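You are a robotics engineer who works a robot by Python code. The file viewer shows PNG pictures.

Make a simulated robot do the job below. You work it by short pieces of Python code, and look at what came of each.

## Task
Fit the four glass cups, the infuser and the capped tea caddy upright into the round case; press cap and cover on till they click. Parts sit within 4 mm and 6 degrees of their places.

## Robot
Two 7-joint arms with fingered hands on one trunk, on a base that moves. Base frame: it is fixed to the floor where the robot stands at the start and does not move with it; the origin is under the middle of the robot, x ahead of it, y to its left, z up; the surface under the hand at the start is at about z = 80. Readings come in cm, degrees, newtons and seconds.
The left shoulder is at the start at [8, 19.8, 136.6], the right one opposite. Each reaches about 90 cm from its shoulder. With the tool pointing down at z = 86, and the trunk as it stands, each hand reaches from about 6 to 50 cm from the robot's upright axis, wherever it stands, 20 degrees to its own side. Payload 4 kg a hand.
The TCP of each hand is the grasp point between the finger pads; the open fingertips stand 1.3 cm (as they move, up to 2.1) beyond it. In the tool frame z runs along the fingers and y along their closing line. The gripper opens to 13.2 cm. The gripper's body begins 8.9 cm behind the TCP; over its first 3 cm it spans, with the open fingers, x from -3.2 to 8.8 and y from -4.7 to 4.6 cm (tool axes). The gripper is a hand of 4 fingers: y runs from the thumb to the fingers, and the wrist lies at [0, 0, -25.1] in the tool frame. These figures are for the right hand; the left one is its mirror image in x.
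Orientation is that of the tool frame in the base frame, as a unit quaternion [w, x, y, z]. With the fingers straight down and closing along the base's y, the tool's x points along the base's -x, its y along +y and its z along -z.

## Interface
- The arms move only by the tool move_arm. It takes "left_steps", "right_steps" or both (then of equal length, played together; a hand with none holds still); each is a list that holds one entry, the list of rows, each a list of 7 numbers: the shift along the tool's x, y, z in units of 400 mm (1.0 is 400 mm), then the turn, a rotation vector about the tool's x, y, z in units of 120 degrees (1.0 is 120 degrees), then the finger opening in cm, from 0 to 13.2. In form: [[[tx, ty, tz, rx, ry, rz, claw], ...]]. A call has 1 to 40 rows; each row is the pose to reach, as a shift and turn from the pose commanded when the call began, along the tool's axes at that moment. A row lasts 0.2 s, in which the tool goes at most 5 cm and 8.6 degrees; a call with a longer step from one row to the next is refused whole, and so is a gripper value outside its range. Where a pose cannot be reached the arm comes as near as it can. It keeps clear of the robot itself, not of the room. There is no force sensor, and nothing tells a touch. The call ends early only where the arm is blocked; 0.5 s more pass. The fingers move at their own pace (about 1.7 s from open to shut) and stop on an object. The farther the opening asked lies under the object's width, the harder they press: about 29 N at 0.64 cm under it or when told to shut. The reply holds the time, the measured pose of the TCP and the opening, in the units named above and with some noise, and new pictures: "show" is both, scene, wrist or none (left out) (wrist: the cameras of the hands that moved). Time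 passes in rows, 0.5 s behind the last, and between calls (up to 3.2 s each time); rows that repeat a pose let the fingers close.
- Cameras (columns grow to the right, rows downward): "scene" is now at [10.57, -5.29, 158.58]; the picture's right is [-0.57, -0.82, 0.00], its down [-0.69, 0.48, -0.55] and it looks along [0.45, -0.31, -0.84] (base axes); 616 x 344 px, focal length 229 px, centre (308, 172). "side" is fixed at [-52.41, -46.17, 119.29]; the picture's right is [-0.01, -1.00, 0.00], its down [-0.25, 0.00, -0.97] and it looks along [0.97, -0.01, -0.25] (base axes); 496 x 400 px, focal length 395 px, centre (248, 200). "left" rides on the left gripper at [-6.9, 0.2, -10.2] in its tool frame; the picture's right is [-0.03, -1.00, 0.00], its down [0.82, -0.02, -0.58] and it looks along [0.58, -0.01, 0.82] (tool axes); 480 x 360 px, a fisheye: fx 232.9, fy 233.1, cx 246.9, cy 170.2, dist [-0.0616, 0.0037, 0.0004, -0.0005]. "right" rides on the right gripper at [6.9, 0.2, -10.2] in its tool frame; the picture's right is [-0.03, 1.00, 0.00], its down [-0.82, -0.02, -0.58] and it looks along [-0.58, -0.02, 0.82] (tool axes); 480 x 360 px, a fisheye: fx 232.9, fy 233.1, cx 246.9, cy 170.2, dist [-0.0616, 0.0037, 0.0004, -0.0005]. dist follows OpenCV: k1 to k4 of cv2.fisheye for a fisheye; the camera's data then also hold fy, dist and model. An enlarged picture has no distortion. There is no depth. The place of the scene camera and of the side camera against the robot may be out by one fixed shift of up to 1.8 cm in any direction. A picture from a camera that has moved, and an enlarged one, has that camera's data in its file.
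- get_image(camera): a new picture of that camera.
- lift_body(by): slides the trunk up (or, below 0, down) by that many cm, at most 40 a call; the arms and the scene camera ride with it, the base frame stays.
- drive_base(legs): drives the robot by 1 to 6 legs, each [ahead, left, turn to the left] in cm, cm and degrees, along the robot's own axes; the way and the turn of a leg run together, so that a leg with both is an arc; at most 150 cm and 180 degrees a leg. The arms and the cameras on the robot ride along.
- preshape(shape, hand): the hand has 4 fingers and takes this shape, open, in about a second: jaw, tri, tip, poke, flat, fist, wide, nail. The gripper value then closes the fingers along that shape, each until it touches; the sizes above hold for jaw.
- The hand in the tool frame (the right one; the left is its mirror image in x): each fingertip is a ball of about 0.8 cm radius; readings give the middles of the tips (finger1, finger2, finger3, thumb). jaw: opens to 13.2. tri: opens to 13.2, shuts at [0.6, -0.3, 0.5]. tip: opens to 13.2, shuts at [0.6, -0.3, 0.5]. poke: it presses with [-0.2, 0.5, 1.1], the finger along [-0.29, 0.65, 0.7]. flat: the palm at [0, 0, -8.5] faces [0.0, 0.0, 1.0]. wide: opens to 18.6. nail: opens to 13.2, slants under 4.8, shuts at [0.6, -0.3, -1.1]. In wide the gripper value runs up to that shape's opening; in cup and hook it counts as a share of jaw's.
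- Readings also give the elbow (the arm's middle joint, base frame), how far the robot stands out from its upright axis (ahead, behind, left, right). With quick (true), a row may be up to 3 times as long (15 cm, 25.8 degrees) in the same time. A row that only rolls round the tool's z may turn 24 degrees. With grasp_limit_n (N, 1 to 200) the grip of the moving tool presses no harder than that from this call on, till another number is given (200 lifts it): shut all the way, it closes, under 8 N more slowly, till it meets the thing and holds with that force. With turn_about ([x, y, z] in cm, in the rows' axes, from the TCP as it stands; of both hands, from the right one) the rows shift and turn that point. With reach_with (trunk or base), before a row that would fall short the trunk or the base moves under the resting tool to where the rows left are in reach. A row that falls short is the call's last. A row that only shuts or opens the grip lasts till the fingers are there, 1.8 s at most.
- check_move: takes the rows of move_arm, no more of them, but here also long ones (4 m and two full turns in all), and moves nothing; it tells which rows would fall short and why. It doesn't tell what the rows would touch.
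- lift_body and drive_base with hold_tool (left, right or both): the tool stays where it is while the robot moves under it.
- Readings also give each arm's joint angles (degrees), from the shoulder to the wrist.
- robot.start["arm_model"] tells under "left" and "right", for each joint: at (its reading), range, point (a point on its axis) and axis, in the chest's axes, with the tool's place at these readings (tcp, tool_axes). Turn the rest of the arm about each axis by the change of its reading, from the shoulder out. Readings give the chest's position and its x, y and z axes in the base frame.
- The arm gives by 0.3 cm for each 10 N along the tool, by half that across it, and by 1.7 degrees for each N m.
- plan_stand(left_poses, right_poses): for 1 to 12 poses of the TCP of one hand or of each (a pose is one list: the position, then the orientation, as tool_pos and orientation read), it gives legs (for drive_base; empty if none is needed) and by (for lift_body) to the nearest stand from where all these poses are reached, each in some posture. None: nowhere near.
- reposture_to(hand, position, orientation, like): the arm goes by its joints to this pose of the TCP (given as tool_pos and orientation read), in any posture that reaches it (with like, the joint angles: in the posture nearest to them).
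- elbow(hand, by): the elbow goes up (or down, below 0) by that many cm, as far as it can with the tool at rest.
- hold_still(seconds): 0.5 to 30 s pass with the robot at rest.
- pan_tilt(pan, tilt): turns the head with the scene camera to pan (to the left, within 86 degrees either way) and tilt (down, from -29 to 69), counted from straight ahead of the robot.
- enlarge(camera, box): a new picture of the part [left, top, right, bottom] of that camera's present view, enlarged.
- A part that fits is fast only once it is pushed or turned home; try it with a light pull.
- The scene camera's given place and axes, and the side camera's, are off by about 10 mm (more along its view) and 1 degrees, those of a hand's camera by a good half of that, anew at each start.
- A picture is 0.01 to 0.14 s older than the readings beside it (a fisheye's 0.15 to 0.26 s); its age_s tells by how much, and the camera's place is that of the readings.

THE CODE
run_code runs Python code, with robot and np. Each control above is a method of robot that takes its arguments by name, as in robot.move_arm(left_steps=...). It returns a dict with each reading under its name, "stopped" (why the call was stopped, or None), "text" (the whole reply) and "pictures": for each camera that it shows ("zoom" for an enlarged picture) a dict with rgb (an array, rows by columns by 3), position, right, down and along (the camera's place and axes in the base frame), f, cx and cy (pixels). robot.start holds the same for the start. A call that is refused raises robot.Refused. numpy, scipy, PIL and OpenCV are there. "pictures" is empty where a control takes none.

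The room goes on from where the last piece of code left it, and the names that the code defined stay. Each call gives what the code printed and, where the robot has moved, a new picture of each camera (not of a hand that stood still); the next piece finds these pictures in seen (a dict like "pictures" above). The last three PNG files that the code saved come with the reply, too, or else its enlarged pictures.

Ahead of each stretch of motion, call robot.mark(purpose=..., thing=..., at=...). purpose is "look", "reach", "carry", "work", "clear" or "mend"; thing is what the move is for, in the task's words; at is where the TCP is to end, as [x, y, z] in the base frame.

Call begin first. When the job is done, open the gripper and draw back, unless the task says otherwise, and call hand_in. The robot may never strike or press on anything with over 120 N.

Request:
begin()

```text
The code runs in /workdir/runs/start0.
time: 0.0
left_tool_pos: [56.34, -11.02, 107.34]
left_orientation: [-0.001, 0.0, 1.0, 0.001]
left_grip_width: 13.19
left_shape: jaw
left_fingertips: [[-1.77, 7.41, 0.49], [1.8, 7.35, 0.57], [1.81, -7.43, 0.51], [-1.82, -7.42, 0.49]]
left_joint angles: [-32.6, 42.2, 27.3, 48.6, 106.3, 163.4, -131.2]
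left_elbow: [31.99, 4.58, 121.58]
right_tool_pos: [34.09, -40.53, 101.28]
right_orientation: [-0.001, 0.0, 1.0, 0.001]
right_grip_width: 13.19
right_shape: jaw
right_fingertips: [[1.75, 7.39, 0.52], [-1.8, 7.41, 0.56], [-1.9, -7.38, 0.5], [1.82, -7.42, 0.48]]
right_joint angles: [38.5, -39.2, 88.8, 68.5, 105.8, 163.9, -22.6]
right_elbow: [11.39, -22.39, 115.35]
trunk travel left (down, up): [-77.5, 6.5]
robot x, y, heading: [-0.37, 0.17, 0.2]
stands out: [65.7, 27.5, 29.0, 48.8]
chest position: [0.27, -0.27, 136.59]
chest axes: [[1.0, 0.0, -0.0021], [0.0, 1.0, 0.0014], [0.0021, -0.0014, 1.0]]
head pan, tilt: [-35.0, 56.8]
at 0 s; pictures: scene, right, left, side
```

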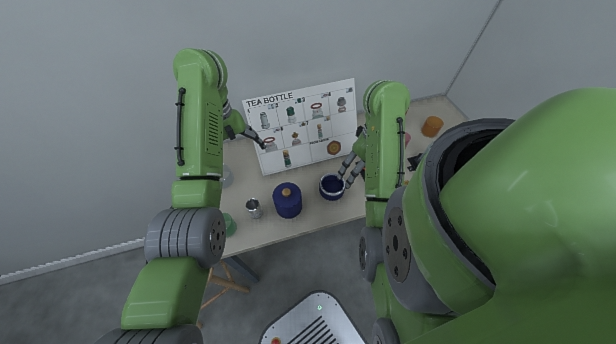

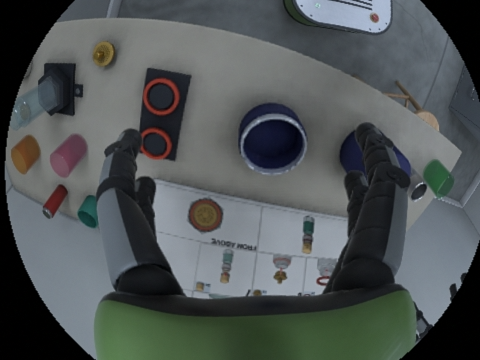

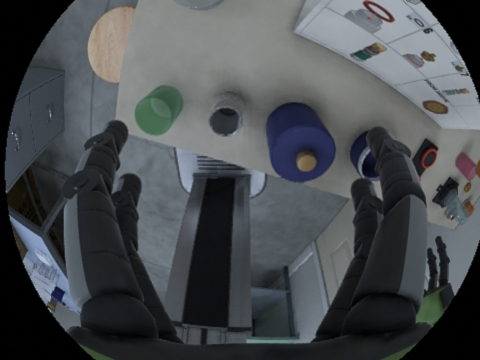

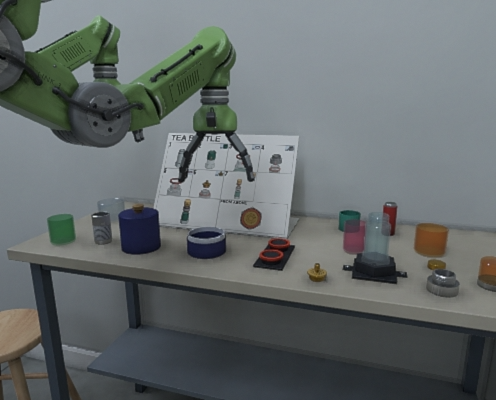

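```python
import numpy as np, cv2
from PIL import Image
print(robot.start.keys())
for k,v in robot.start['pictures'].items():
    print(k,{a:(b if a!='rgb' else b.shape) for a,b in v.items()})
print(robot.start['arm_model'])
def sv(p,name,scale=1):
    im=Image.fromarray(np.asarray(p['rgb']).astype(np.uint8))
    if scale!=1: im=im.resize((int(im.width*scale),int(im.height*scale)),Image.LANCZOS)
    im.save(name)
r=robot.enlarge(camera='scene',box=[235,70,375,185]); print(r['text']); sv(r['pictures']['zoom'],'a.png')
r=robot.enlarge(camera='side',box=[140,120,320,250]); sv(r['pictures']['zoom'],'b.png')
r=robot.enlarge(camera='side',box=[320,180,496,310]); sv(r['pictures']['zoom'],'c.png')
print({a:(b if a!='rgb' else b.shape) for a,b in r['pictures']['zoom'].items()})
```

```text
dict_keys(['stopped', 'text', 'time', 'left_tool_pos', 'left_orientation', 'left_grip_width', 'left_shape', 'left_fingertips', 'left_joint angles', 'left_elbow', 'right_tool_pos', 'right_orientation', 'right_grip_width', 'right_shape', 'right_fingertips', 'right_joint angles', 'right_elbow', 'trunk travel left (down, up)', 'robot x, y, heading', 'stands out', 'chest position', 'chest axes', 'head pan, tilt', 'pictures', 'arm_model'])
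scene {'position': array([ 10.57,  -5.29, 158.58]), 'right': array([-5.740e-01, -8.189e-01,  1.000e-04]), 'down': array([-0.6864,  0.481 , -0.5454]), 'along': array([ 0.4466, -0.3131, -0.8382]), 'f': 229.3, 'cx': 308.0, 'cy': 172.0, 'age_s': 0.111, 'rgb': (344, 616, 3)}
right {'position': array([ 27.34, -40.37, 111.46]), 'right': array([0.026 , 0.9997, 0.0011]), 'down': array([ 0.8157, -0.0218,  0.5781]), 'along': array([ 0.5779, -0.0142, -0.8159]), 'f': 232.9, 'cx': 246.9, 'cy': 170.2, 'fy': 233.1, 'dist': array([-0.0616,  0.0037,  0.0004, -0.0005]), 'model': 'fisheye', 'age_s': 0.171, 'rgb': (360, 480, 3)}
left {'position': array([ 63.13, -10.76, 117.61]), 'right': array([ 0.0249, -0.9997,  0.0014]), 'down': array([-0.8163, -0.0195,  0.5774]), 'along': array([-0.5772, -0.0155, -0.8164]), 'f': 232.9, 'cx': 246.9, 'cy': 170.2, 'fy': 233.1, 'dist': array([-0.0616,  0.0037,  0.0004, -0.0005]), 'model': 'fisheye', 'age_s': 0.209, 'rgb': (360, 480, 3)}
side {'position': array([-52.41, -46.17, 119.29]), 'right': array([-0.0084, -1.    ,  0.    ]), 'down': array([-0.2505,  0.0021, -0.9681]), 'along': array([ 0.9681, -0.0081, -0.2505]), 'f': 394.9, 'cx': 248.0, 'cy': 200.0, 'age_s': 0.091, 'rgb': (400, 496, 3)}
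{'left': {'at': [-32.56, 42.16, 27.27, 48.64, 106.26, 163.42, -131.17], 'range': [[-107.0, 107.0], [-66.0, 124.0], [-26.0, 95.0], [2.0, 147.0], [-164.0, 164.0], [-164.0, 164.0], [-172.0, 172.0]], 'point': [[7.69, 19.96, 10.01], [7.71, 19.94, 0.0], [17.23, 13.86, -12.42], [31.56, 4.71, -14.9], [40.25, -0.84, -13.46], [55.66, -10.68, -3.66], [55.68, -10.7, -10.66]], 'axis': [[-0.0021, 0.0014, 1.0], [-0.5382, -0.8428, 0.0], [-0.5382, -0.8428, 0.0], [-0.5382, -0.8428, 0.0], [-0.7427, 0.4743, -0.4726], [-0.5722, 0.653, 0.4962], [-0.0038, 0.0028, 1.0]], 'slides': [False, False, False, False, False, False, False], 'tcp': [55.75, -10.75, -28.79], 'tool_axes': [[-1.0, -0.0004, -0.0038], [-0.0004, 1.0, -0.0028], [0.0038, -0.0028, -1.0]]}, 'right': {'at': [38.46, -39.15, 88.83, 68.47, 105.85, 163.89, -22.62], 'range': [[-107.0, 107.0], [-66.0, 124.0], [-26.0, 95.0], [2.0, 147.0], [-164.0, 164.0], [-164.0, 164.0], [-172.0, 172.0]], 'point': [[7.69, -19.55, 10.06], [7.71, -19.56, 0.06], [-0.57, -12.99, -12.99], [11.3, -22.41, -21.07], [19.37, -28.82, -19.62], [33.68, -40.19, -9.79], [33.7, -40.2, -16.79]], 'axis': [[0.0021, -0.0014, -1.0], [-0.6219, -0.7831, -0.0002], [-0.6219, -0.7831, -0.0002], [-0.6219, -0.7831, -0.0002], [0.6895, -0.5477, 0.474], [0.8012, -0.3342, -0.4964], [0.0039, -0.0019, -1.0]], 'slides': [False, False, False, False, False, False, False], 'tcp': [33.78, -40.23, -34.92], 'tool_axes': [[-1.0, 0.0002, -0.0039], [0.0002, 1.0, -0.0019], [0.0039, -0.0019, -1.0]]}}
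2.99 times; it has an f, cx and cy of its own
{'position': array([-52.41, -46.17, 119.29]), 'right': array([-0.0084, -1.    ,  0.    ]), 'down': array([-0.2505,  0.0021, -0.9681]), 'along': array([ 0.9681, -0.0081, -0.2505]), 'f': 1112.8, 'cx': -202.9, 'cy': 73.2, 'age_s': 0.091, 'rgb': (400, 496, 3)}
at 0 s; pictures: a.png, b.png, c.png
```

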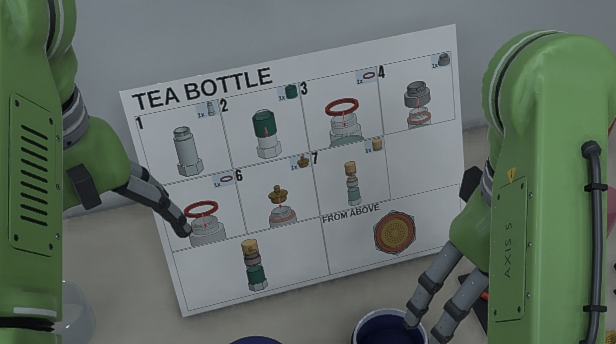

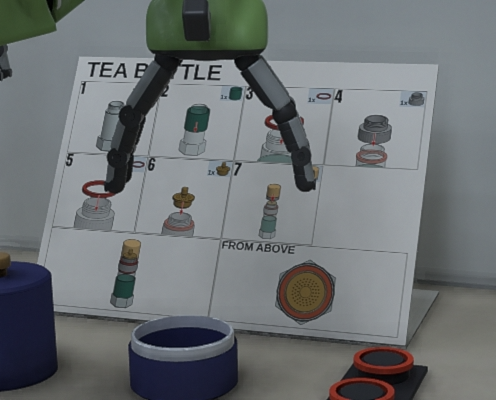

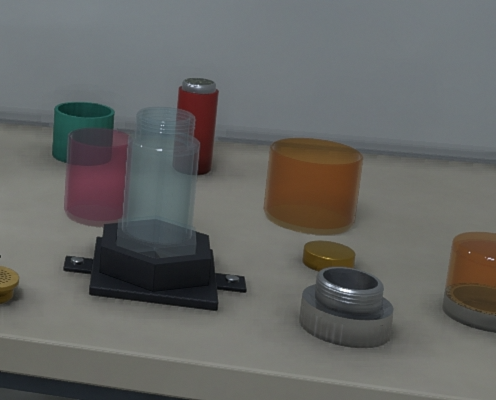

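```python
S0=robot.start['pictures']
def zoom(cam,box,name=None,scale=1):
    p=robot.enlarge(camera=cam,box=box)['pictures']['zoom']
    if name: sv(p,name,scale)
    return p
z1=zoom('side',[30,180,170,280],'a.png',2)
z2=zoom('side',[130,190,270,290],'b.png',2)
z3=zoom('side',[325,190,425,270],'c.png',2)
```

```text
at 0 s; pictures: a.png, b.png, c.png
```

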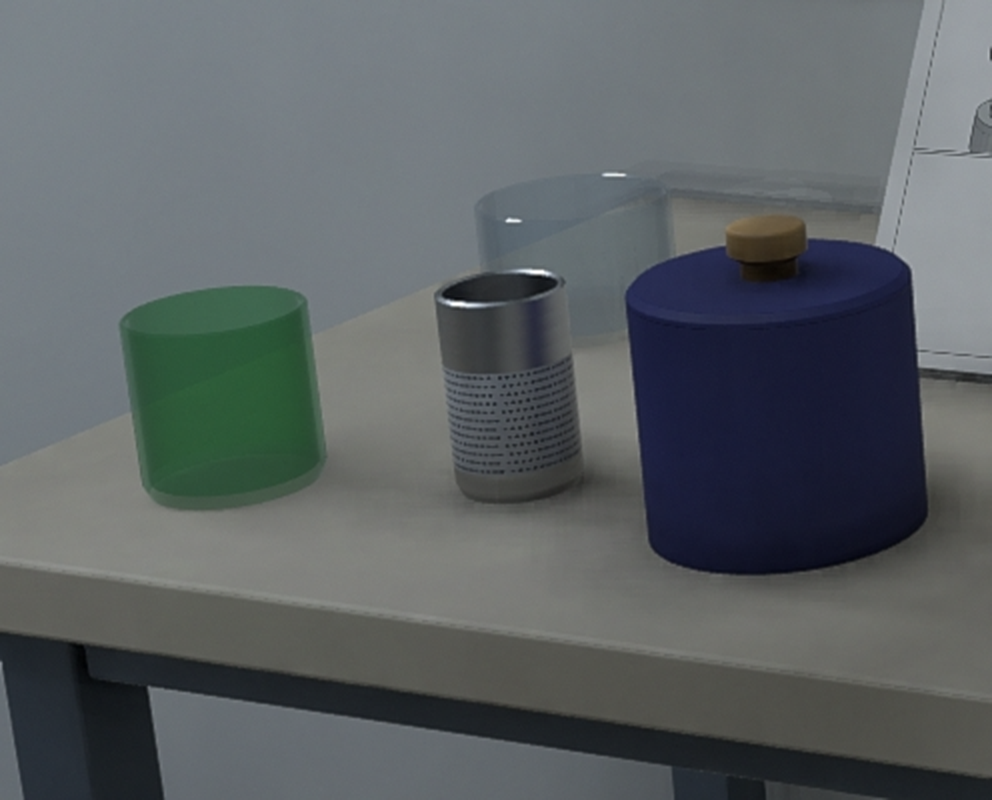

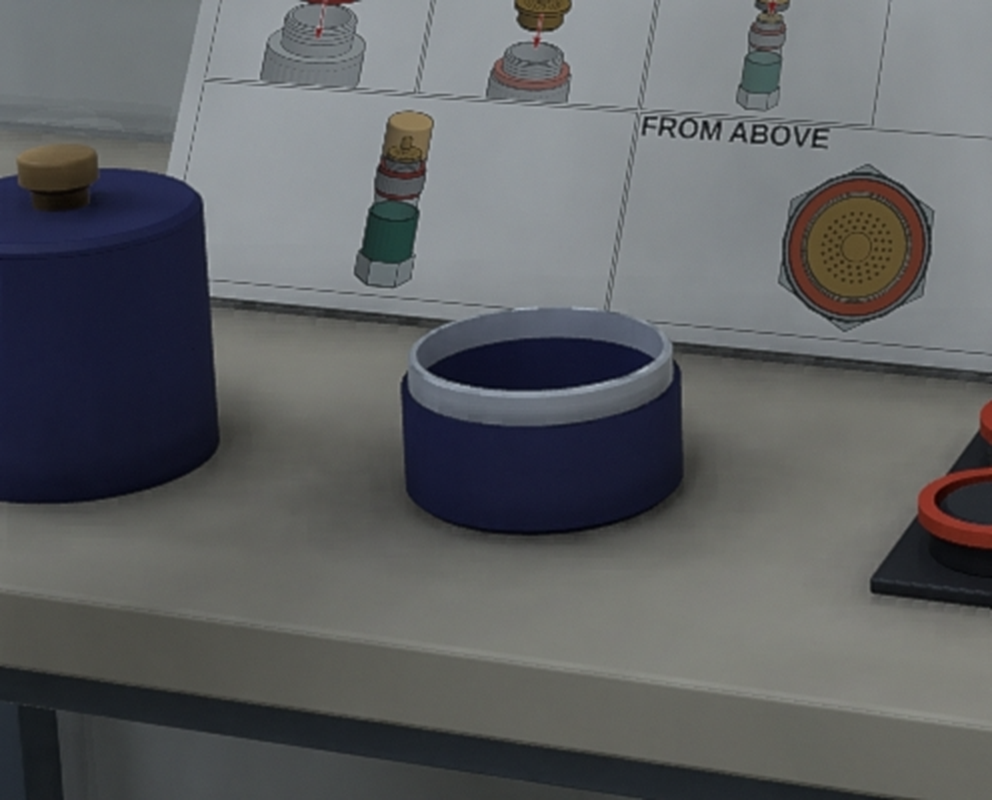

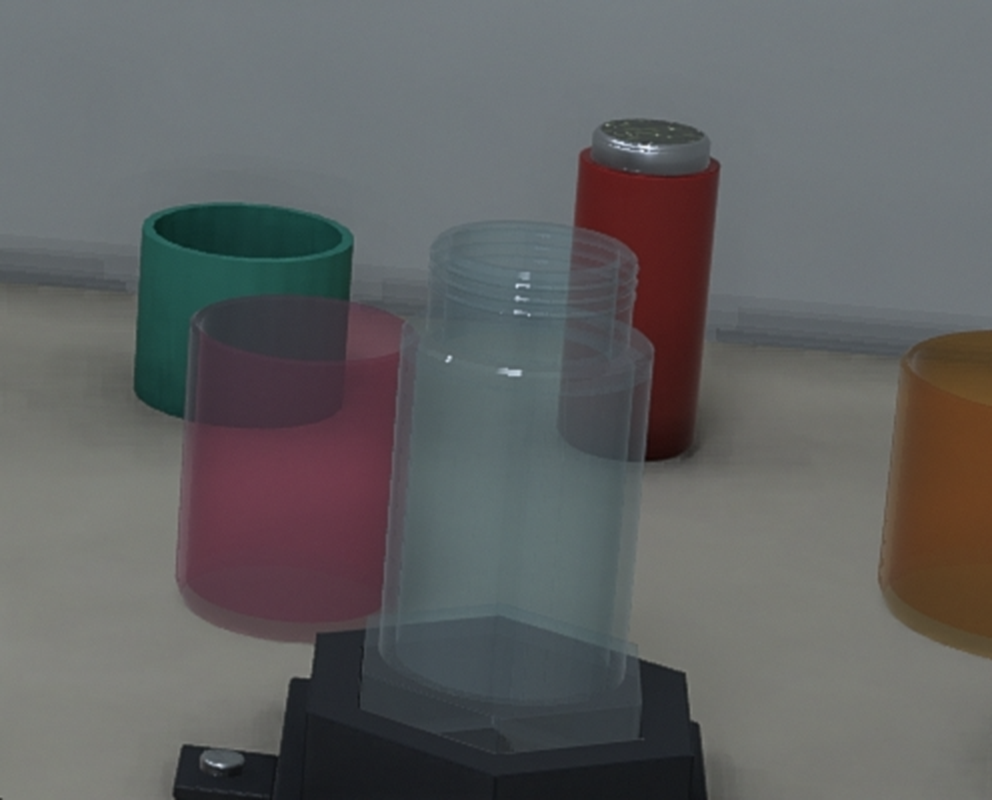

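```python
z4=zoom('right',[0,30,160,240],'a.png',2)
z5=zoom('right',[215,80,335,200],'b.png',2)
z6=zoom('left',[120,60,350,200],'c.png',2)
```

```text
at 0 s; pictures: a.png, b.png, c.png
```

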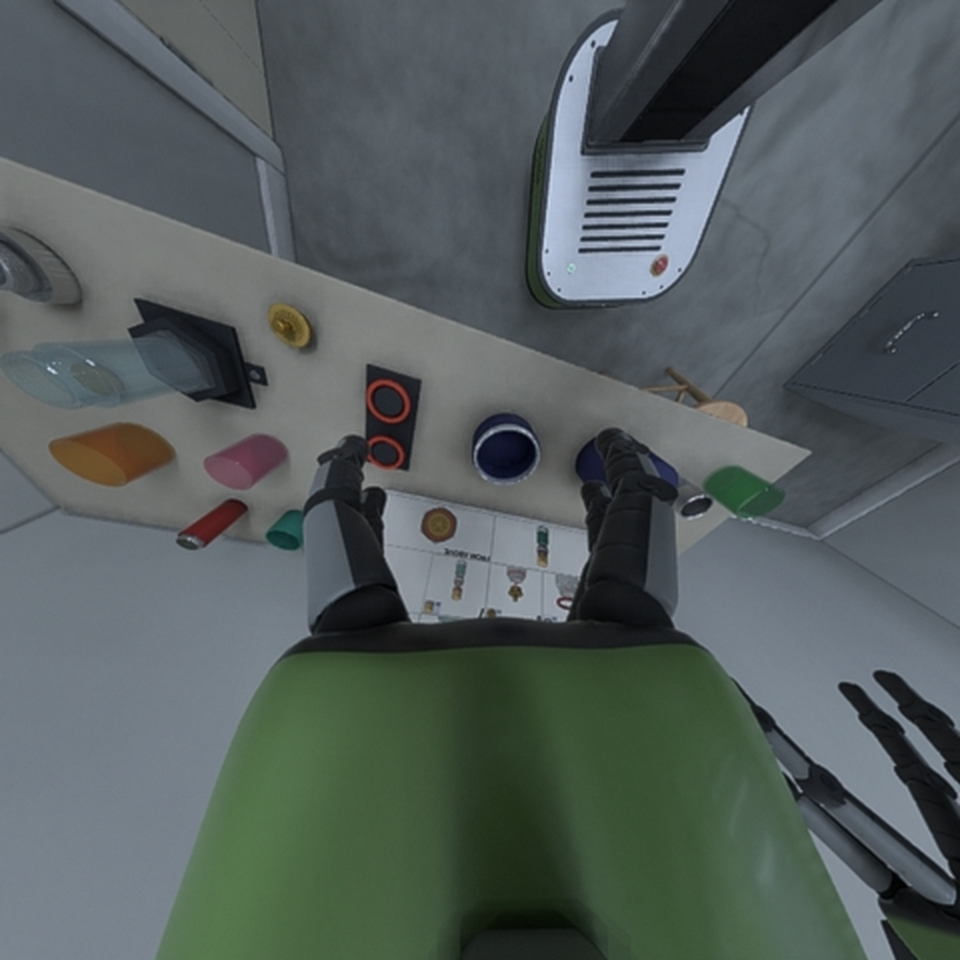

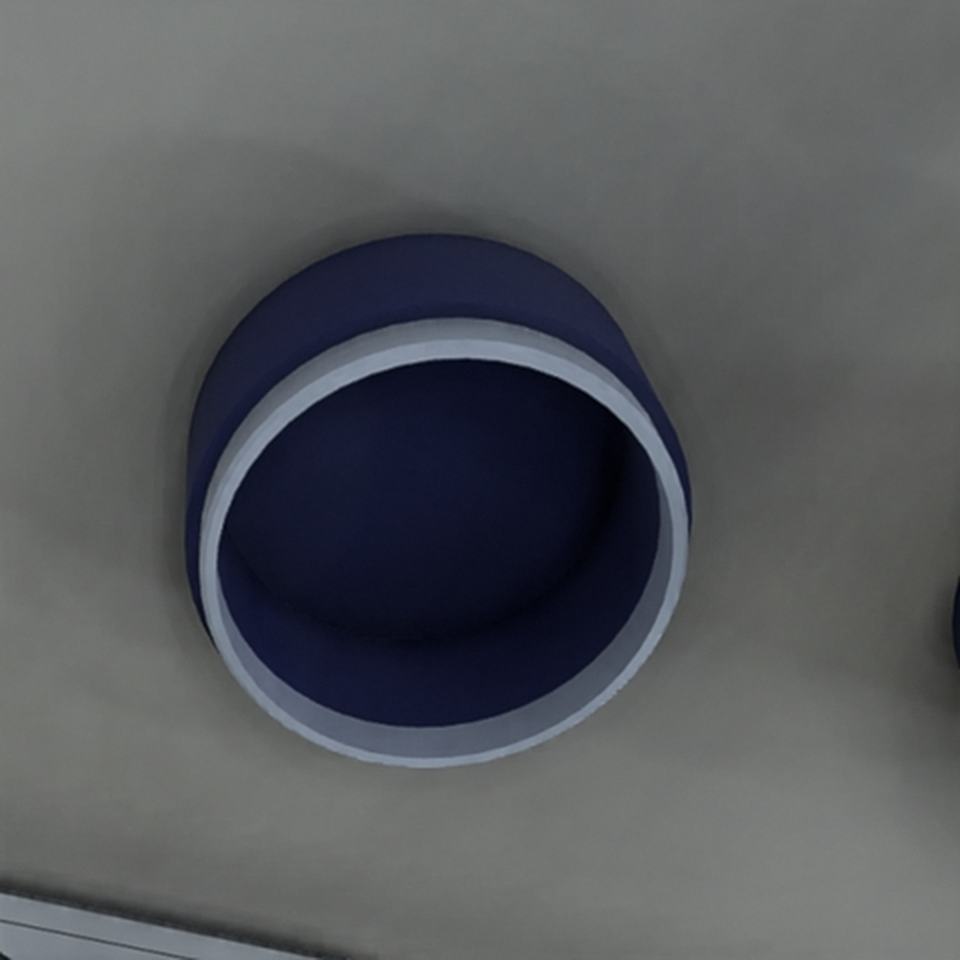

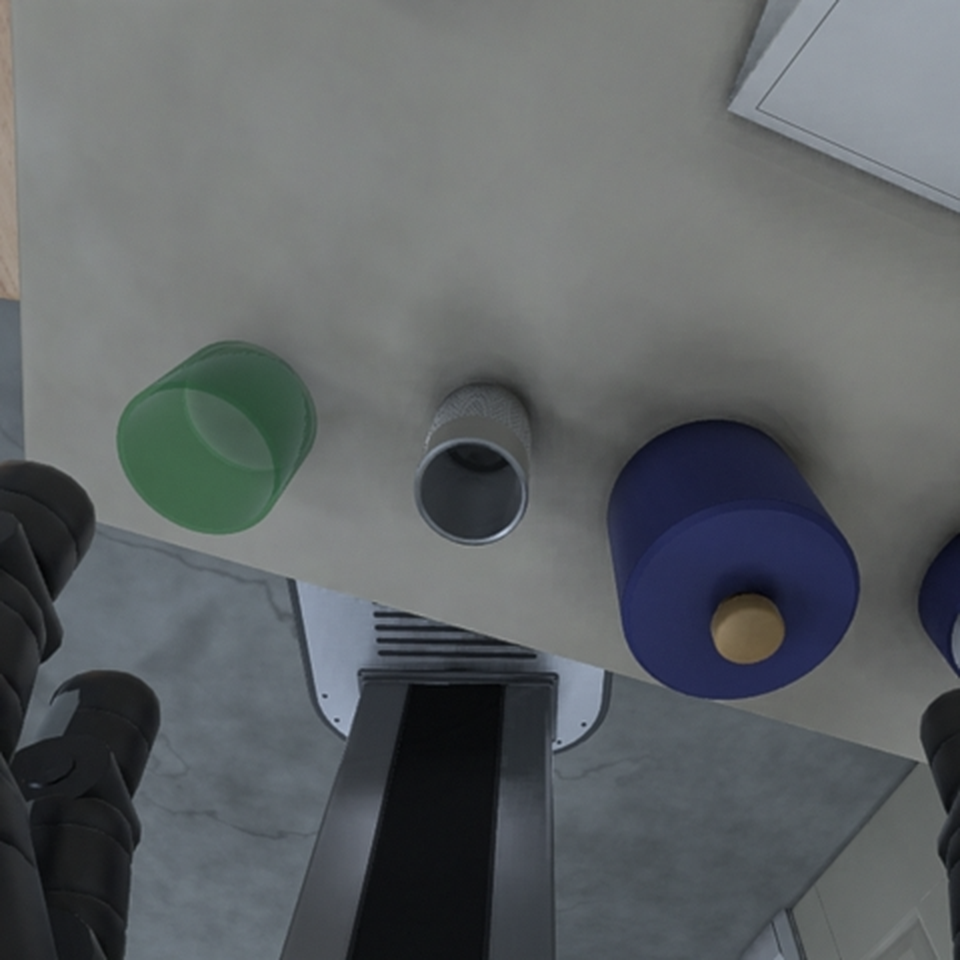

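```python
from scipy.spatial.transform import Rotation as Rot
from scipy.optimize import least_squares
def camR(p): return np.array([p['right'],p['down'],p['along']],float).T
def proj(p,X):
    X=np.atleast_2d(np.asarray(X,float)); c=(X-np.asarray(p['position']))@camR(p)
    if p.get('model')=='fisheye':
        r=np.hypot(c[:,0],c[:,1]); th=np.arctan2(r,c[:,2]); k=p['dist']
        td=th*(1+k[0]*th**2+k[1]*th**4+k[2]*th**6+k[3]*th**8)
        s=td/np.maximum(r,1e-9)
        return np.c_[p['f']*c[:,0]*s+p['cx'],p['fy']*c[:,1]*s+p['cy']]
    return np.c_[p['f']*c[:,0]/c[:,2]+p['cx'],p['f']*c[:,1]/c[:,2]+p['cy']]
def ray(p,u,v):
    if p.get('model')=='fisheye':
        x=(u-p['cx'])/p['f']; y=(v-p['cy'])/p['fy']; td=np.hypot(x,y); th=td; k=p['dist']
        for i in range(30): th=td/(1+k[0]*th**2+k[1]*th**4+k[2]*th**6+k[3]*th**8)
        d=np.array([x/max(td,1e-9)*np.sin(th),y/max(td,1e-9)*np.sin(th),np.cos(th)])
    else:
        d=np.array([(u-p['cx'])/p['f'],(v-p['cy'])/p['f'],1.])
    d=camR(p)@d; return d/np.linalg.norm(d)
def onz(p,u,v,z):
    d=ray(p,u,v); o=np.asarray(p['position'],float); return o+d*(z-o[2])/d[2]
def tri(obs):
    A=np.zeros((3,3));b=np.zeros(3)
    for p,u,v in obs:
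        d=ray(p,u,v);M=np.eye(3)-np.outer(d,d);A+=M;b+=M@np.asarray(p['position'])
    X=np.linalg.solve(A,b)
    return X,[np.round(proj(p,X)[0]-[u,v],1) for p,u,v in obs]
print('knob',tri([(z1,766/2,225/2),(z6,748/2,630/2),(S0['scene'],286,191)]))
print('infuser top',tri([(z1,500/2,287/2),(z6,472/2,491/2),(S0['scene'],252,204)]))
print('green top',tri([(z1,213/2,310/2),(z6,197/2,461/2)]))
print('case top',tri([(z2,540/2,353/2),(z5,446/2,553/2),(S0['scene'],332,185)]))
print('caddy top',tri([(z3,651/2,132/2),(z4,190/2,541/2)]))
print('pink top',tri([(z3,305/2,327/2),(z4,228/2,470/2)]))
print('orange top',tri([(S0['side'],432,227),(z4,88/2,460/2),(S0['scene'],435,121)]))
for n,(u,v) in dict(green=(62,240),clear=(112,224),inf=(103,241),cover=(141,247),case=(207,252),pink=(355,250),orange=(431,251),cap=(436,266),caddy=(389,234),teal=(349,229),bottle=(375,275)).items():
    print(n,onz(S0['side'],u,v,80).round(1))
z7=zoom('side',[400,205,496,305],'a.png',2)
z8=zoom('scene',[385,85,475,185],'b.png',2)
z9=zoom('scene',[205,150,355,250],'c.png',2)
```

```text
knob (array([ 45.25926536, -19.49127074,  91.8033042 ]), [array([ 9.3, 11.6]), array([-0.9, 12.3]), array([-3. , -1.5])])
infuser top (array([49.45497204, -8.20030664, 88.2855728 ]), [array([10.3, 10.6]), array([-0.7, 12.4]), array([-3.2, -1.6])])
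green top (array([50.92039426,  3.48901597, 87.52821859]), [array([8.8, 3.3]), array([-8. ,  3.4])])
case top (array([ 40.36147873, -36.72748239,  86.59308593]), [array([2.1, 2.3]), array([ 17.8, -25.5]), array([-0.3, -2.9])])
caddy top (array([ 54.18067123, -86.58903183,  89.63071645]), [array([-9.7, 19.2]), array([-5.1,  3.2])])
pink top (array([ 42.19409683, -73.58438813,  88.04961059]), [array([-11.1,  15.2]), array([-4.7,  2. ])])
orange top (array([ 39.64254232, -91.84814283,  87.41032112]), [array([-2.1,  4.2]), array([-12.7,  -1.4]), array([-2.4, -1.4])])
green [54.3  6.  80. ]
clear [69.  -3.4 80. ]
inf [53.4 -6.  80. ]
cover [ 48.6 -17.9  80. ]
case [ 44.9 -36.2  80. ]
pink [ 46.  -75.5  80. ]
orange [ 45.1 -95.5  80. ]
cap [ 35.5 -92.3  80. ]
caddy [ 58.6 -89.1  80. ]
teal [ 63.4 -78.4  80. ]
bottle [ 30.6 -76.   80. ]
at 0 s; pictures: a.png, b.png, c.png
```

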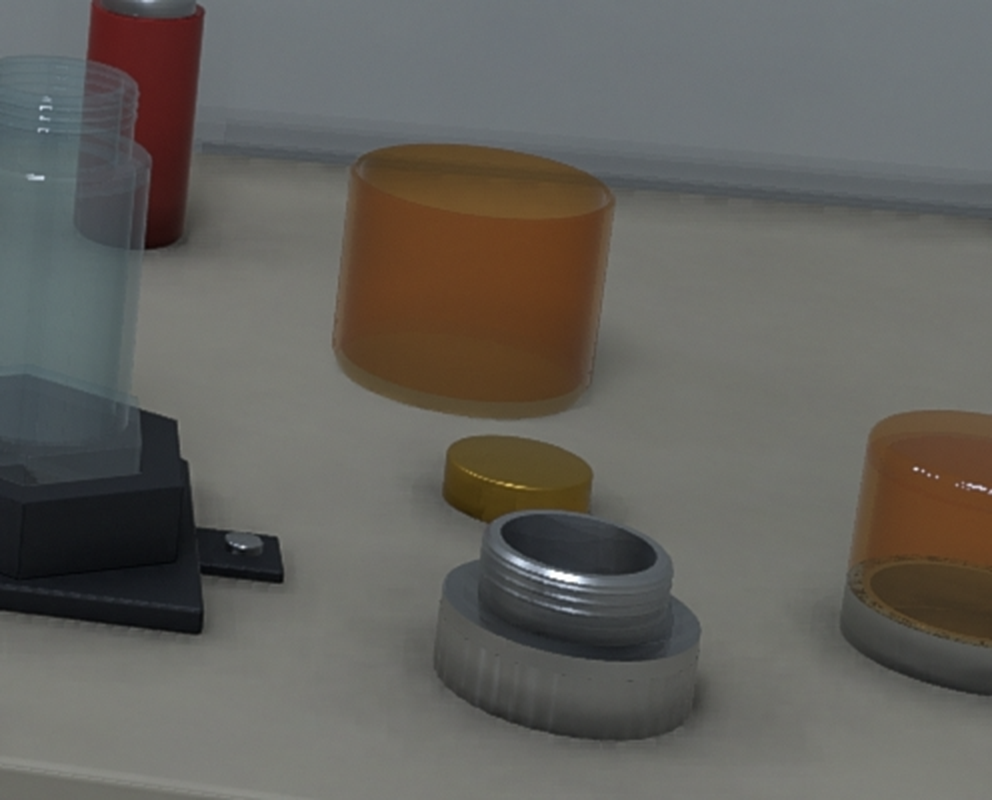

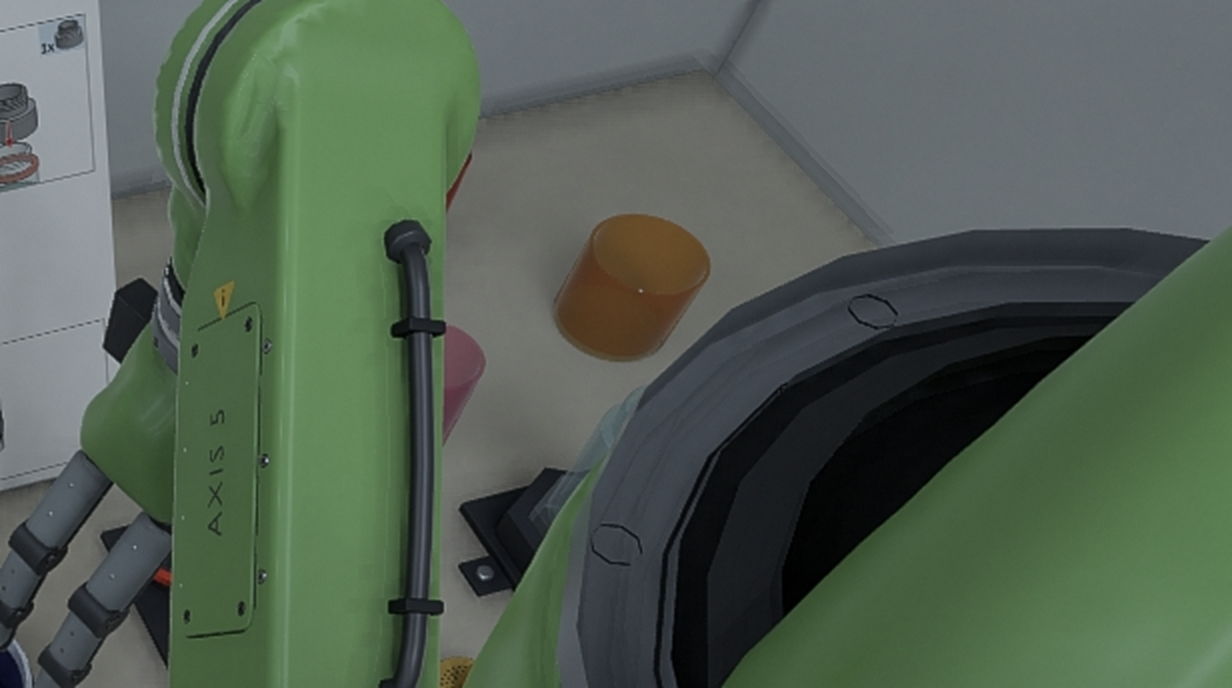

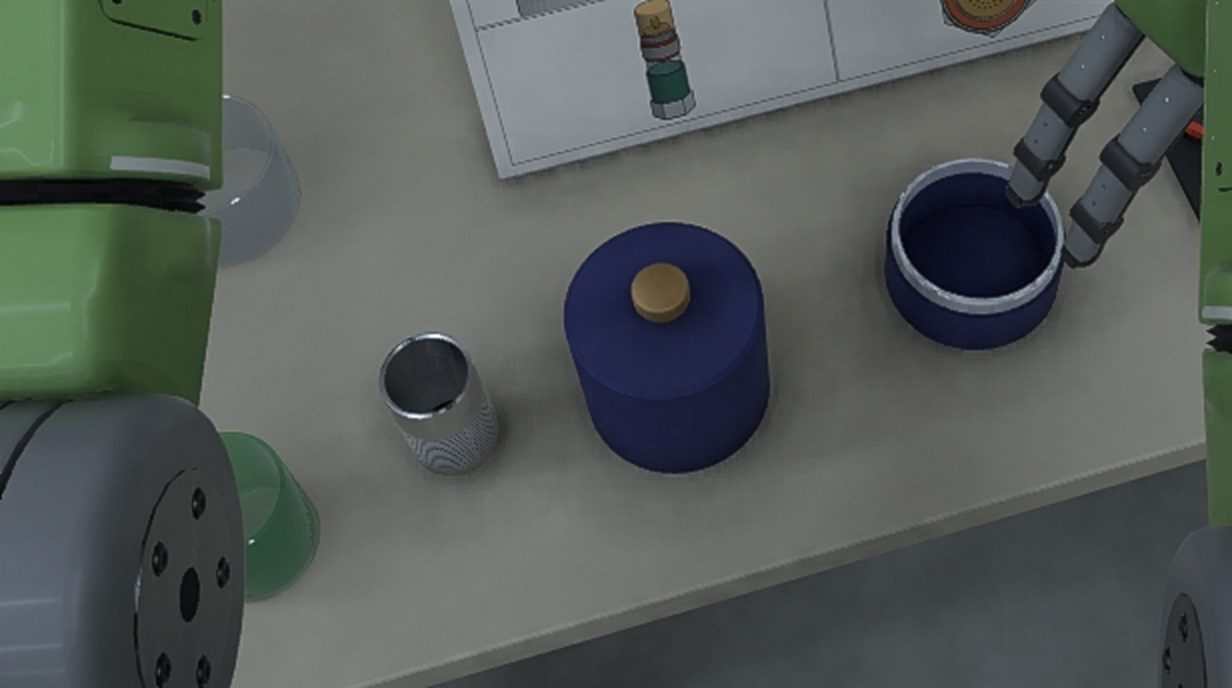

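```python
za=zoom('scene',[235,70,375,185],'a.png',2)
zb=zoom('side',[140,120,320,250],'b.png',2)
zc=zoom('left',[280,0,470,160],'c.png',2)
```

```text
at 0 s; pictures: a.png, b.png, c.png
```

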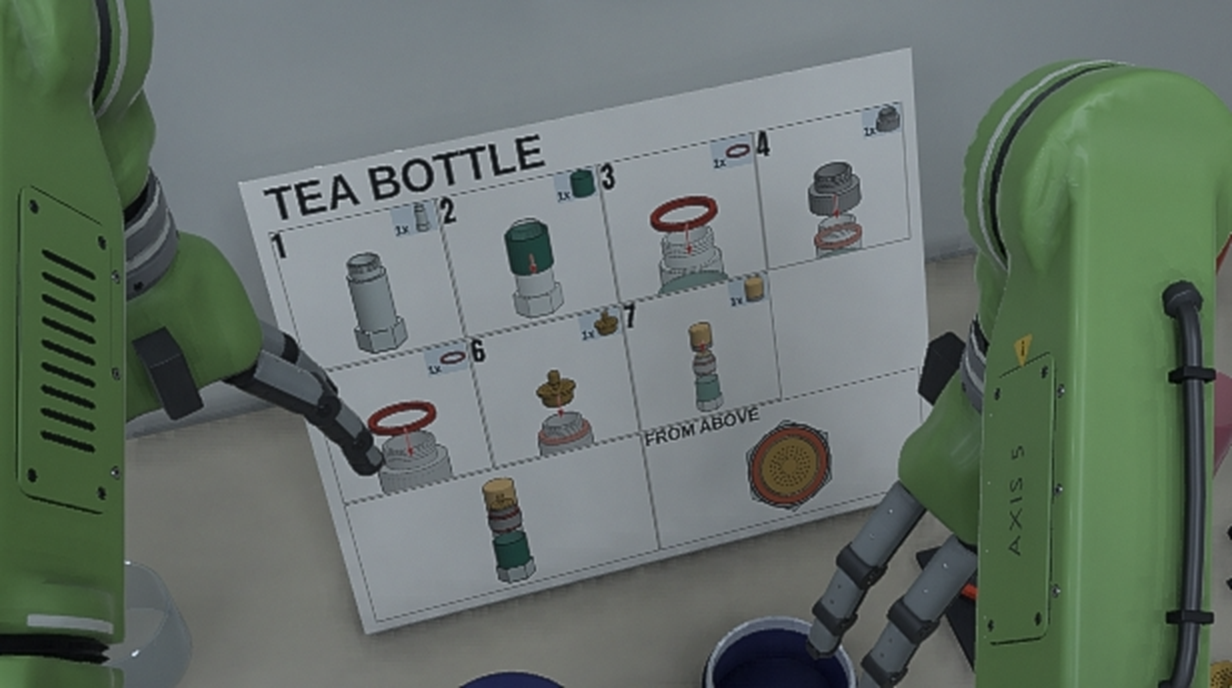

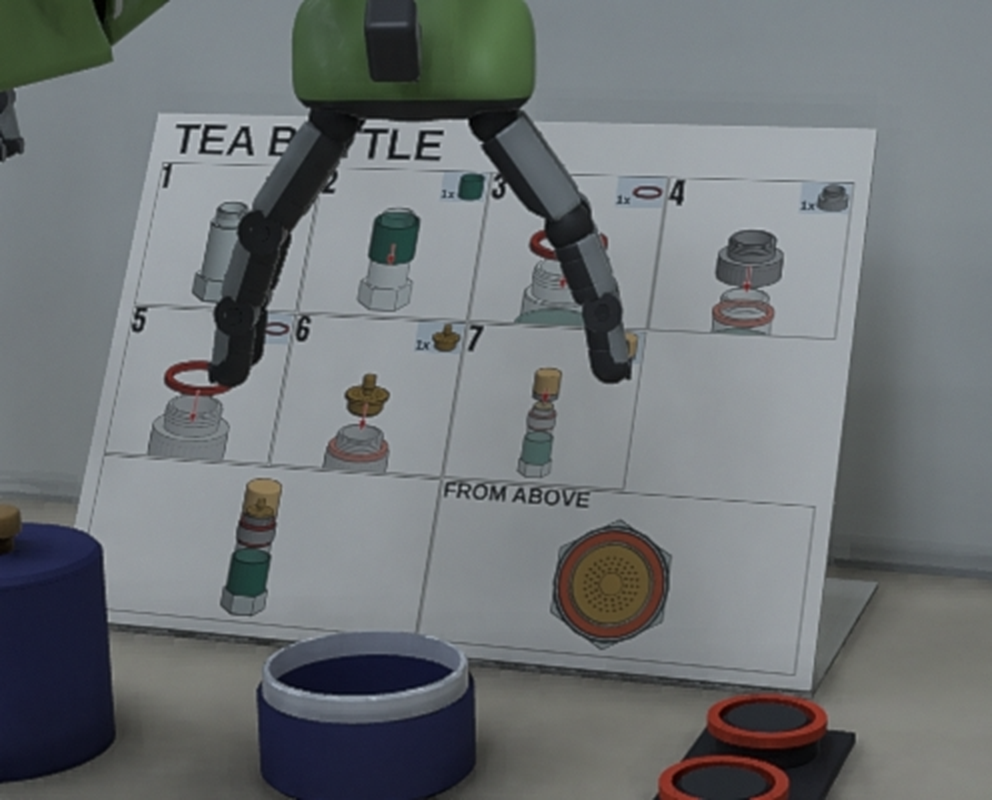

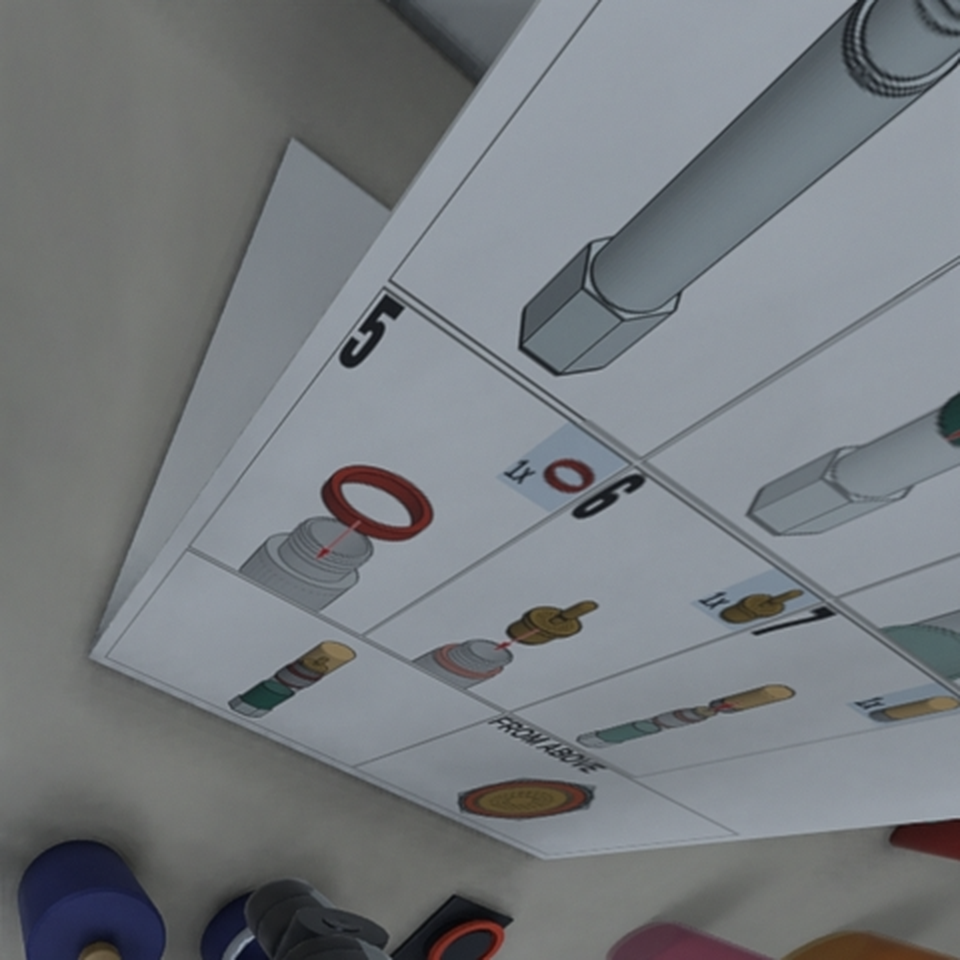

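```python
zd=zoom('right',[20,110,110,220],'a.png',2)
ze=zoom('right',[150,170,340,300],'b.png',2)
zf=zoom('left',[150,0,260,60],'c.png',2)
```

```text
at 0 s; pictures: a.png, b.png, c.png
```

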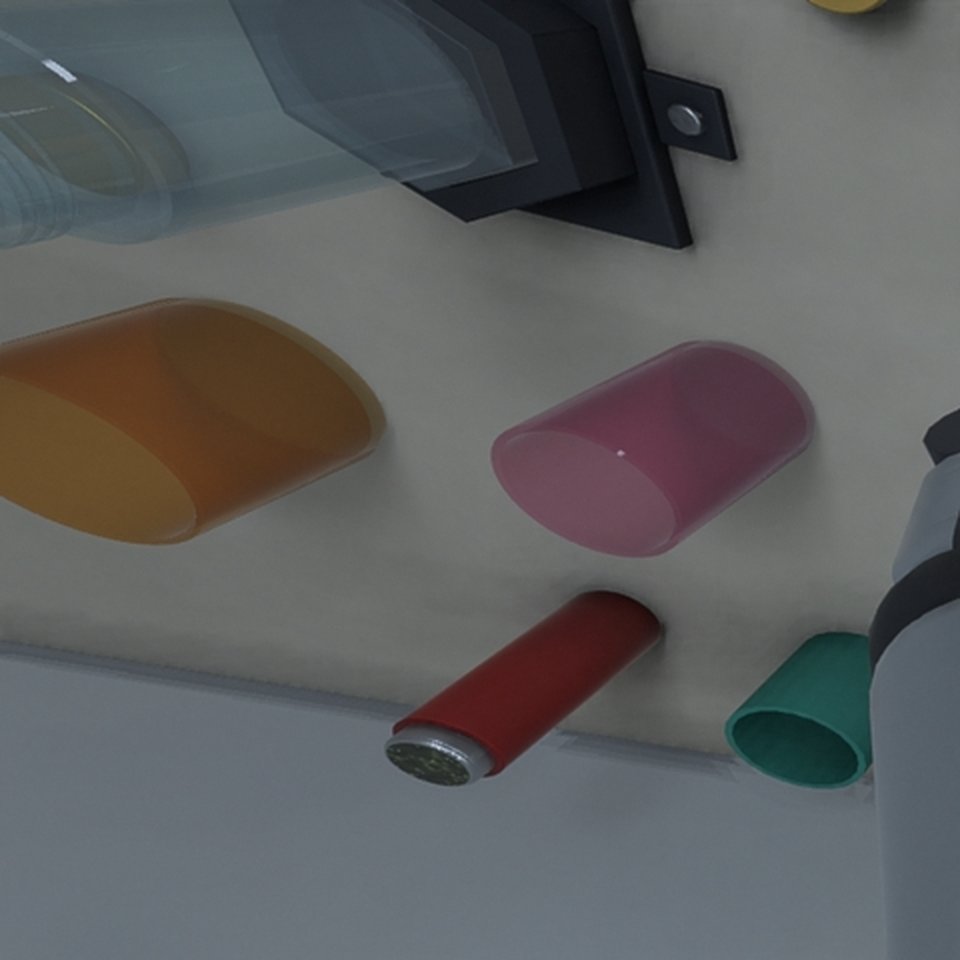

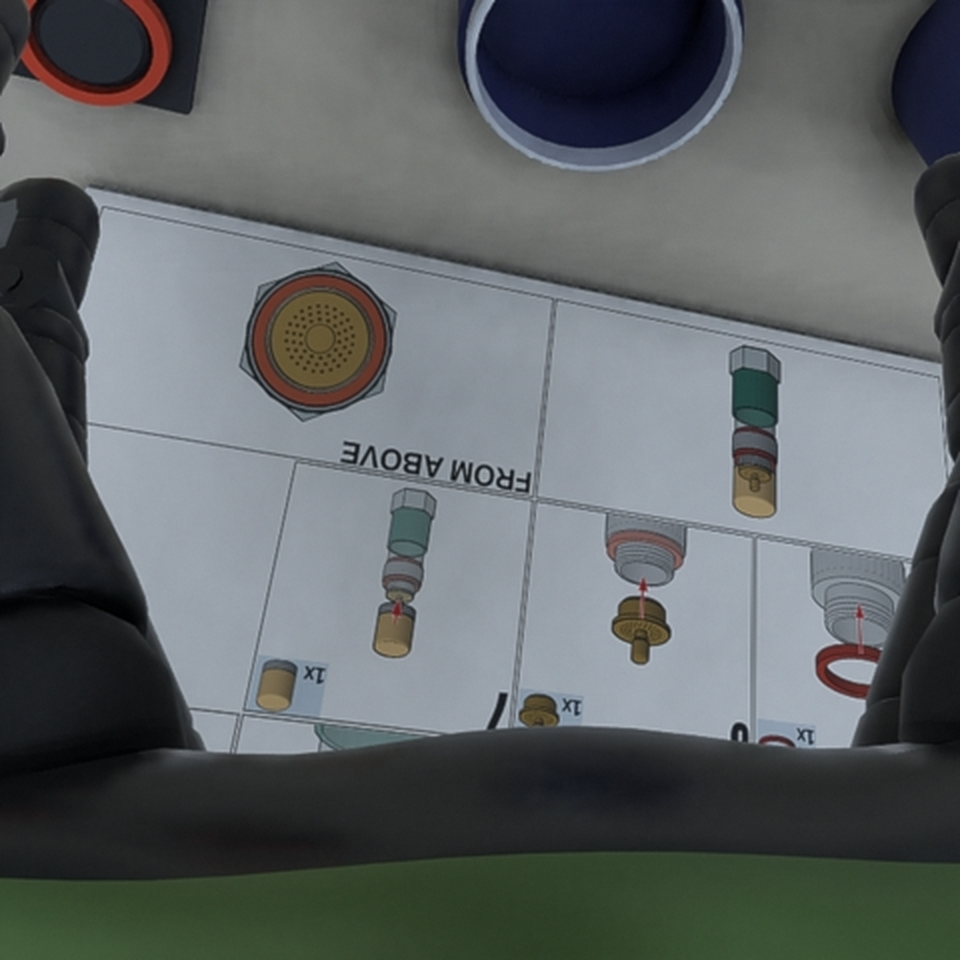

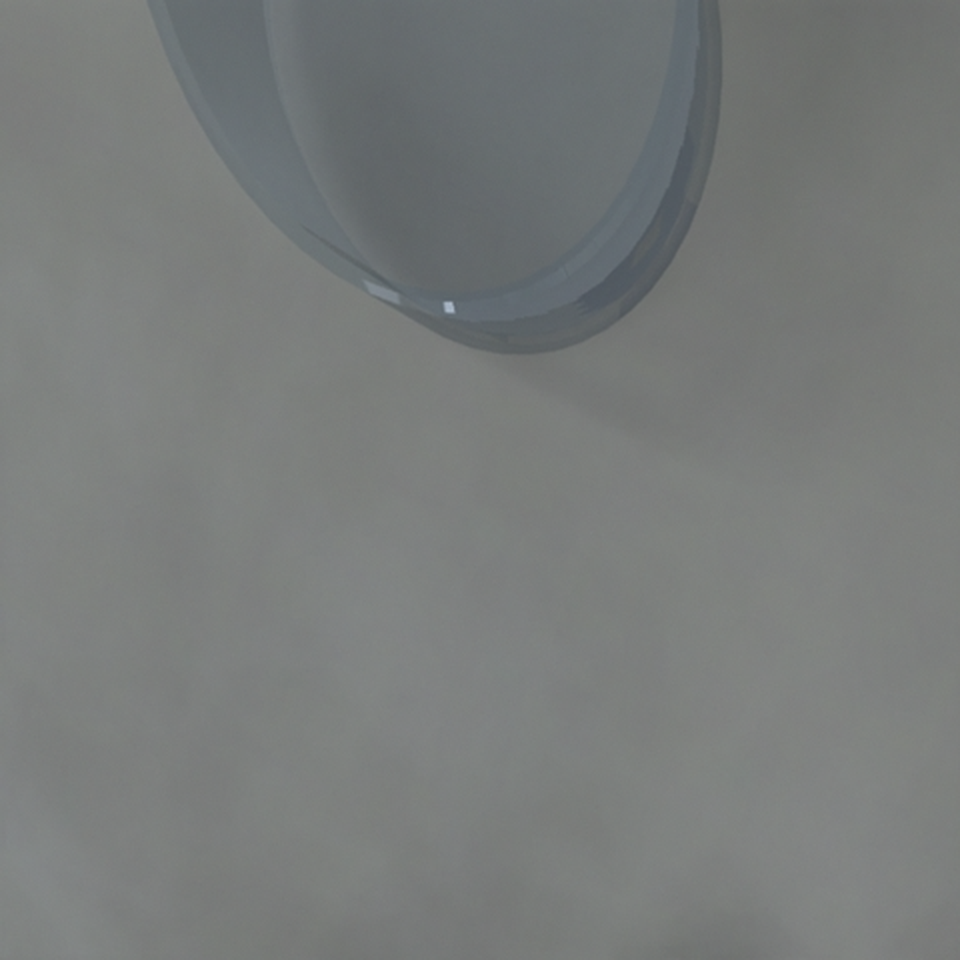

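```python
def corr(p,c):
    q=dict(p); R=camR(p); U,_,Vt=np.linalg.svd(R); R=U@Vt
    q['position']=np.asarray(p['position'],float)+R@c[:3]
    R2=R@Rot.from_rotvec(np.radians(c[3:6])).as_matrix()
    q['right'],q['down'],q['along']=R2.T
    return q
for z,c in [(z1,'side'),(z2,'side'),(z3,'side'),(z4,'right'),(z5,'right'),(z6,'left'),(z7,'side'),(z8,'scene'),(z9,'scene'),(za,'scene'),(zb,'side'),(zc,'left'),(zd,'right'),(ze,'right'),(zf,'left')]:
    z['cam']=c; z['R0']=camR(S0[c])
for c in S0: S0[c]['cam']=c; S0[c]['R0']=camR(S0[c])
def orth(R):
    U,_,Vt=np.linalg.svd(R); return U@Vt
def corr(p,c):
    q=dict(p); R0=orth(p['R0']); R=orth(camR(p))
    q['position']=np.asarray(p['position'],float)+R0@c[:3]
    R2=R0@Rot.from_rotvec(np.radians(c[3:6])).as_matrix()@R0.T@R
    q['right'],q['down'],q['along']=R2.T
    return q
PT=dict(TL=[(za,239,182),(zb,158,113)],TR=[(za,910,48),(zb,877,129)],BL=[(za,366,634),(zc,90,656),(z9,500,179),(z6,729,108)],
BR=[(zb,811,690),(zc,543,858)],g1=[(za,660,549),(zc,357,766),(ze,555,299),(z9,838,81)],g2=[(za,642,434),(zb,443,479),(ze,535,499)],
g3=[(za,495,468),(zb,271,465),(zc,366,636),(ze,755,536)],g4=[(za,781,399),(zb,625,488),(zc,636,776),(ze,296,460)],g5=[(za,468,337),(zb,297,314),(zc,640,462)],
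g6=[(za,345,503),(zb,105,454),(zc,189,550)],cc=[(za,789,465),(zb,611,584),(zc,526,799),(ze,320,339)],g7=[(zb,815,507),(zc,738,834)],
screw=[(z3,222,760),(z8,486,573),(zd,683,119)],knob=[(z1,766,226),(z6,748,633),(z9,660,288)],inf=[(z1,500,287),(z6,472,491),(z9,425,375)],
case=[(z2,540,353),(z5,445,553),(z9,978,230)],caddy=[(z3,651,132),(zd,427,761)],pink=[(z3,305,327),(zd,587,493)],orange=[(z7,482,181),(z8,652,252)],green=[(z1,213,310),(z6,197,461)])
KN=[(np.array([32.3,-33.13,100.78]),zb,231,368),(np.array([32.3,-47.93,100.78]),zb,609,365),(np.array([35.9,-33.13,100.78]),z9,1025,188),(np.array([32.3,-33.13,100.78]),z9,1081,248)]
cams=['scene','side','left','right']; names=list(PT)
X0=np.array([tri([(p,u/2,v/2) for p,u,v in PT[n]])[0] for n in names])
sig=dict(scene=[1,1,1.5,.8,.8,.8],side=[1,1,1.5,.8,.8,.8],left=[.35,.35,.5,.4,.4,.4],right=[.35,.35,.5,.4,.4,.4])
def res(x):
    C={c:x[6*i:6*i+6] for i,c in enumerate(cams)}; X=x[24:].reshape(-1,3); r=[]
    for n,P in zip(names,X):
        for p,u,v in PT[n]: r+=list((proj(corr(p,C[p['cam']]),P)[0]-[u/2-.25,v/2-.25])/(1.0 if n not in('pink','green','case','orange') else 3))
    for P,p,u,v in KN: r+=list((proj(corr(p,C[p['cam']]),P)[0]-[u/2,v/2])/2)
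    for c in cams: r+=list(C[c]/sig[c])
    return np.array(r)
s=least_squares(res,np.r_[np.zeros(24),X0.ravel()],loss='soft_l1')
CC={c:s.x[6*i:6*i+6] for i,c in enumerate(cams)}
for c in cams: print(c,CC[c].round(2))
for n,P in zip(names,s.x[24:].reshape(-1,3)): print(n,P.round(2))
print(np.round(s.fun,1))
def cp(p): return corr(p,CC[p['cam']])
print('edge',[onz(cp(S0['side']),u,v,80).round(1) for u,v in [(8,249),(200,278),(490,314)]], [onz(cp(z9),u/2,v/2,80).round(1) for u,v in [(360,686),(1200,442)]])
print('cap',onz(cp(z7),518/2,460/2,81.5),'clear',onz(cp(z1),572/2,198/2,86.5))
```

```text
scene [-0.43  0.28 -0.11  0.94 -0.66 -0.12]
side [ 0.17  0.79  1.34 -0.32  0.22  0.2 ]
left [-0.03 -0.08  0.24 -0.2   0.06 -0.11]
right [-0.1   0.03 -1.14 -0.01  0.01  0.33]
TL [ 77.46 -22.44 106.62]
TR [ 64.83 -62.71 106.73]
BL [ 63.15 -18.    80.47]
BR [ 50.48 -58.24  80.48]
g1 [ 57.21 -38.33  81.15]
g2 [ 61.28 -39.59  88.68]
g3 [ 64.35 -30.02  88.7 ]
g4 [ 58.31 -49.16  88.79]
g5 [ 68.52 -31.26  96.34]
g6 [ 67.27 -20.32  88.66]
cc [ 56.   -48.49  84.43]
g7 [ 55.13 -58.78  88.64]
screw [ 31.5  -69.98  80.52]
knob [ 45.88 -19.54  91.18]
inf [50.18 -8.21 87.67]
case [ 42.21 -37.03  84.86]
caddy [ 53.64 -87.13  89.33]
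pink [ 42.2  -74.37  87.41]
orange [ 40.88 -93.11  86.47]
green [50.81  3.02 86.67]
[-0.1  0.2  0.2 -0.1  0.4 -0.5 -0.4  0.4 -0.3  0.2 -0.1  0.3 -0.1  0.1
  0.4 -0.1 -0.4  0.5  0.9  0.3  0.2 -0.3 -0.8 -0.2  0.1  0.1  0.4 -0.3
 -0.2 -0.4  0.  -0.3  0.  -0.5  0.7 -0.6  0.2 -0.1 -0.6 -0.2  0.2  0.
  0.2 -0.4 -0.7  0.9 -0.1  0.1 -0.3  0.5 -0.2  0.8  0.4 -0.4 -0.  -0.
  0.2  1.  -0.1 -0.2  0.2 -0.2  0.1  0.1  0.4 -0.6 -1.2 -0.3 -0.1  0.2
 -0.2  0.4  0.3  0.2  0.2 -0.2 -0.7  0.2 -0.  -0.2 -0.1  0.2  0.4  0.2
 -0.5  0.1  0.1  0.1 -0.2  0.1 -0.1 -0.1  0.1  0.   0.   0.1  0.1  0.4
  0.1 -0.2  0.1 -0.2 -0.1  0.2 -0.2  0.2  0.1 -0.1 -0.2  0.2 -0.3 -0.1
  0.3 -0.2 -0.1 -0.1 -0.   0.2  0.4  0.1 -0.2 -0.2 -0.4  0.3 -0.1  1.2
 -0.8 -0.1  0.2  0.8  0.9 -0.4  0.3  0.2 -0.1 -0.2  0.5 -0.5  0.1 -0.3
 -0.3  0.1 -2.3 -0.   0.   0.8]
edge [array([44.8, 14.5, 80. ]), array([ 27.1, -36.9,  80. ]), array([ 11.7, -90.7,  80. ])] [array([41.1,  1.7, 80. ]), array([ 27.2, -40.8,  80. ])]
cap [ 30.9813911 -90.0965722  81.5      ] clear [67.46020375 -5.25520631 86.5       ]
at 0 s; pictures: none, as the robot has not moved
```

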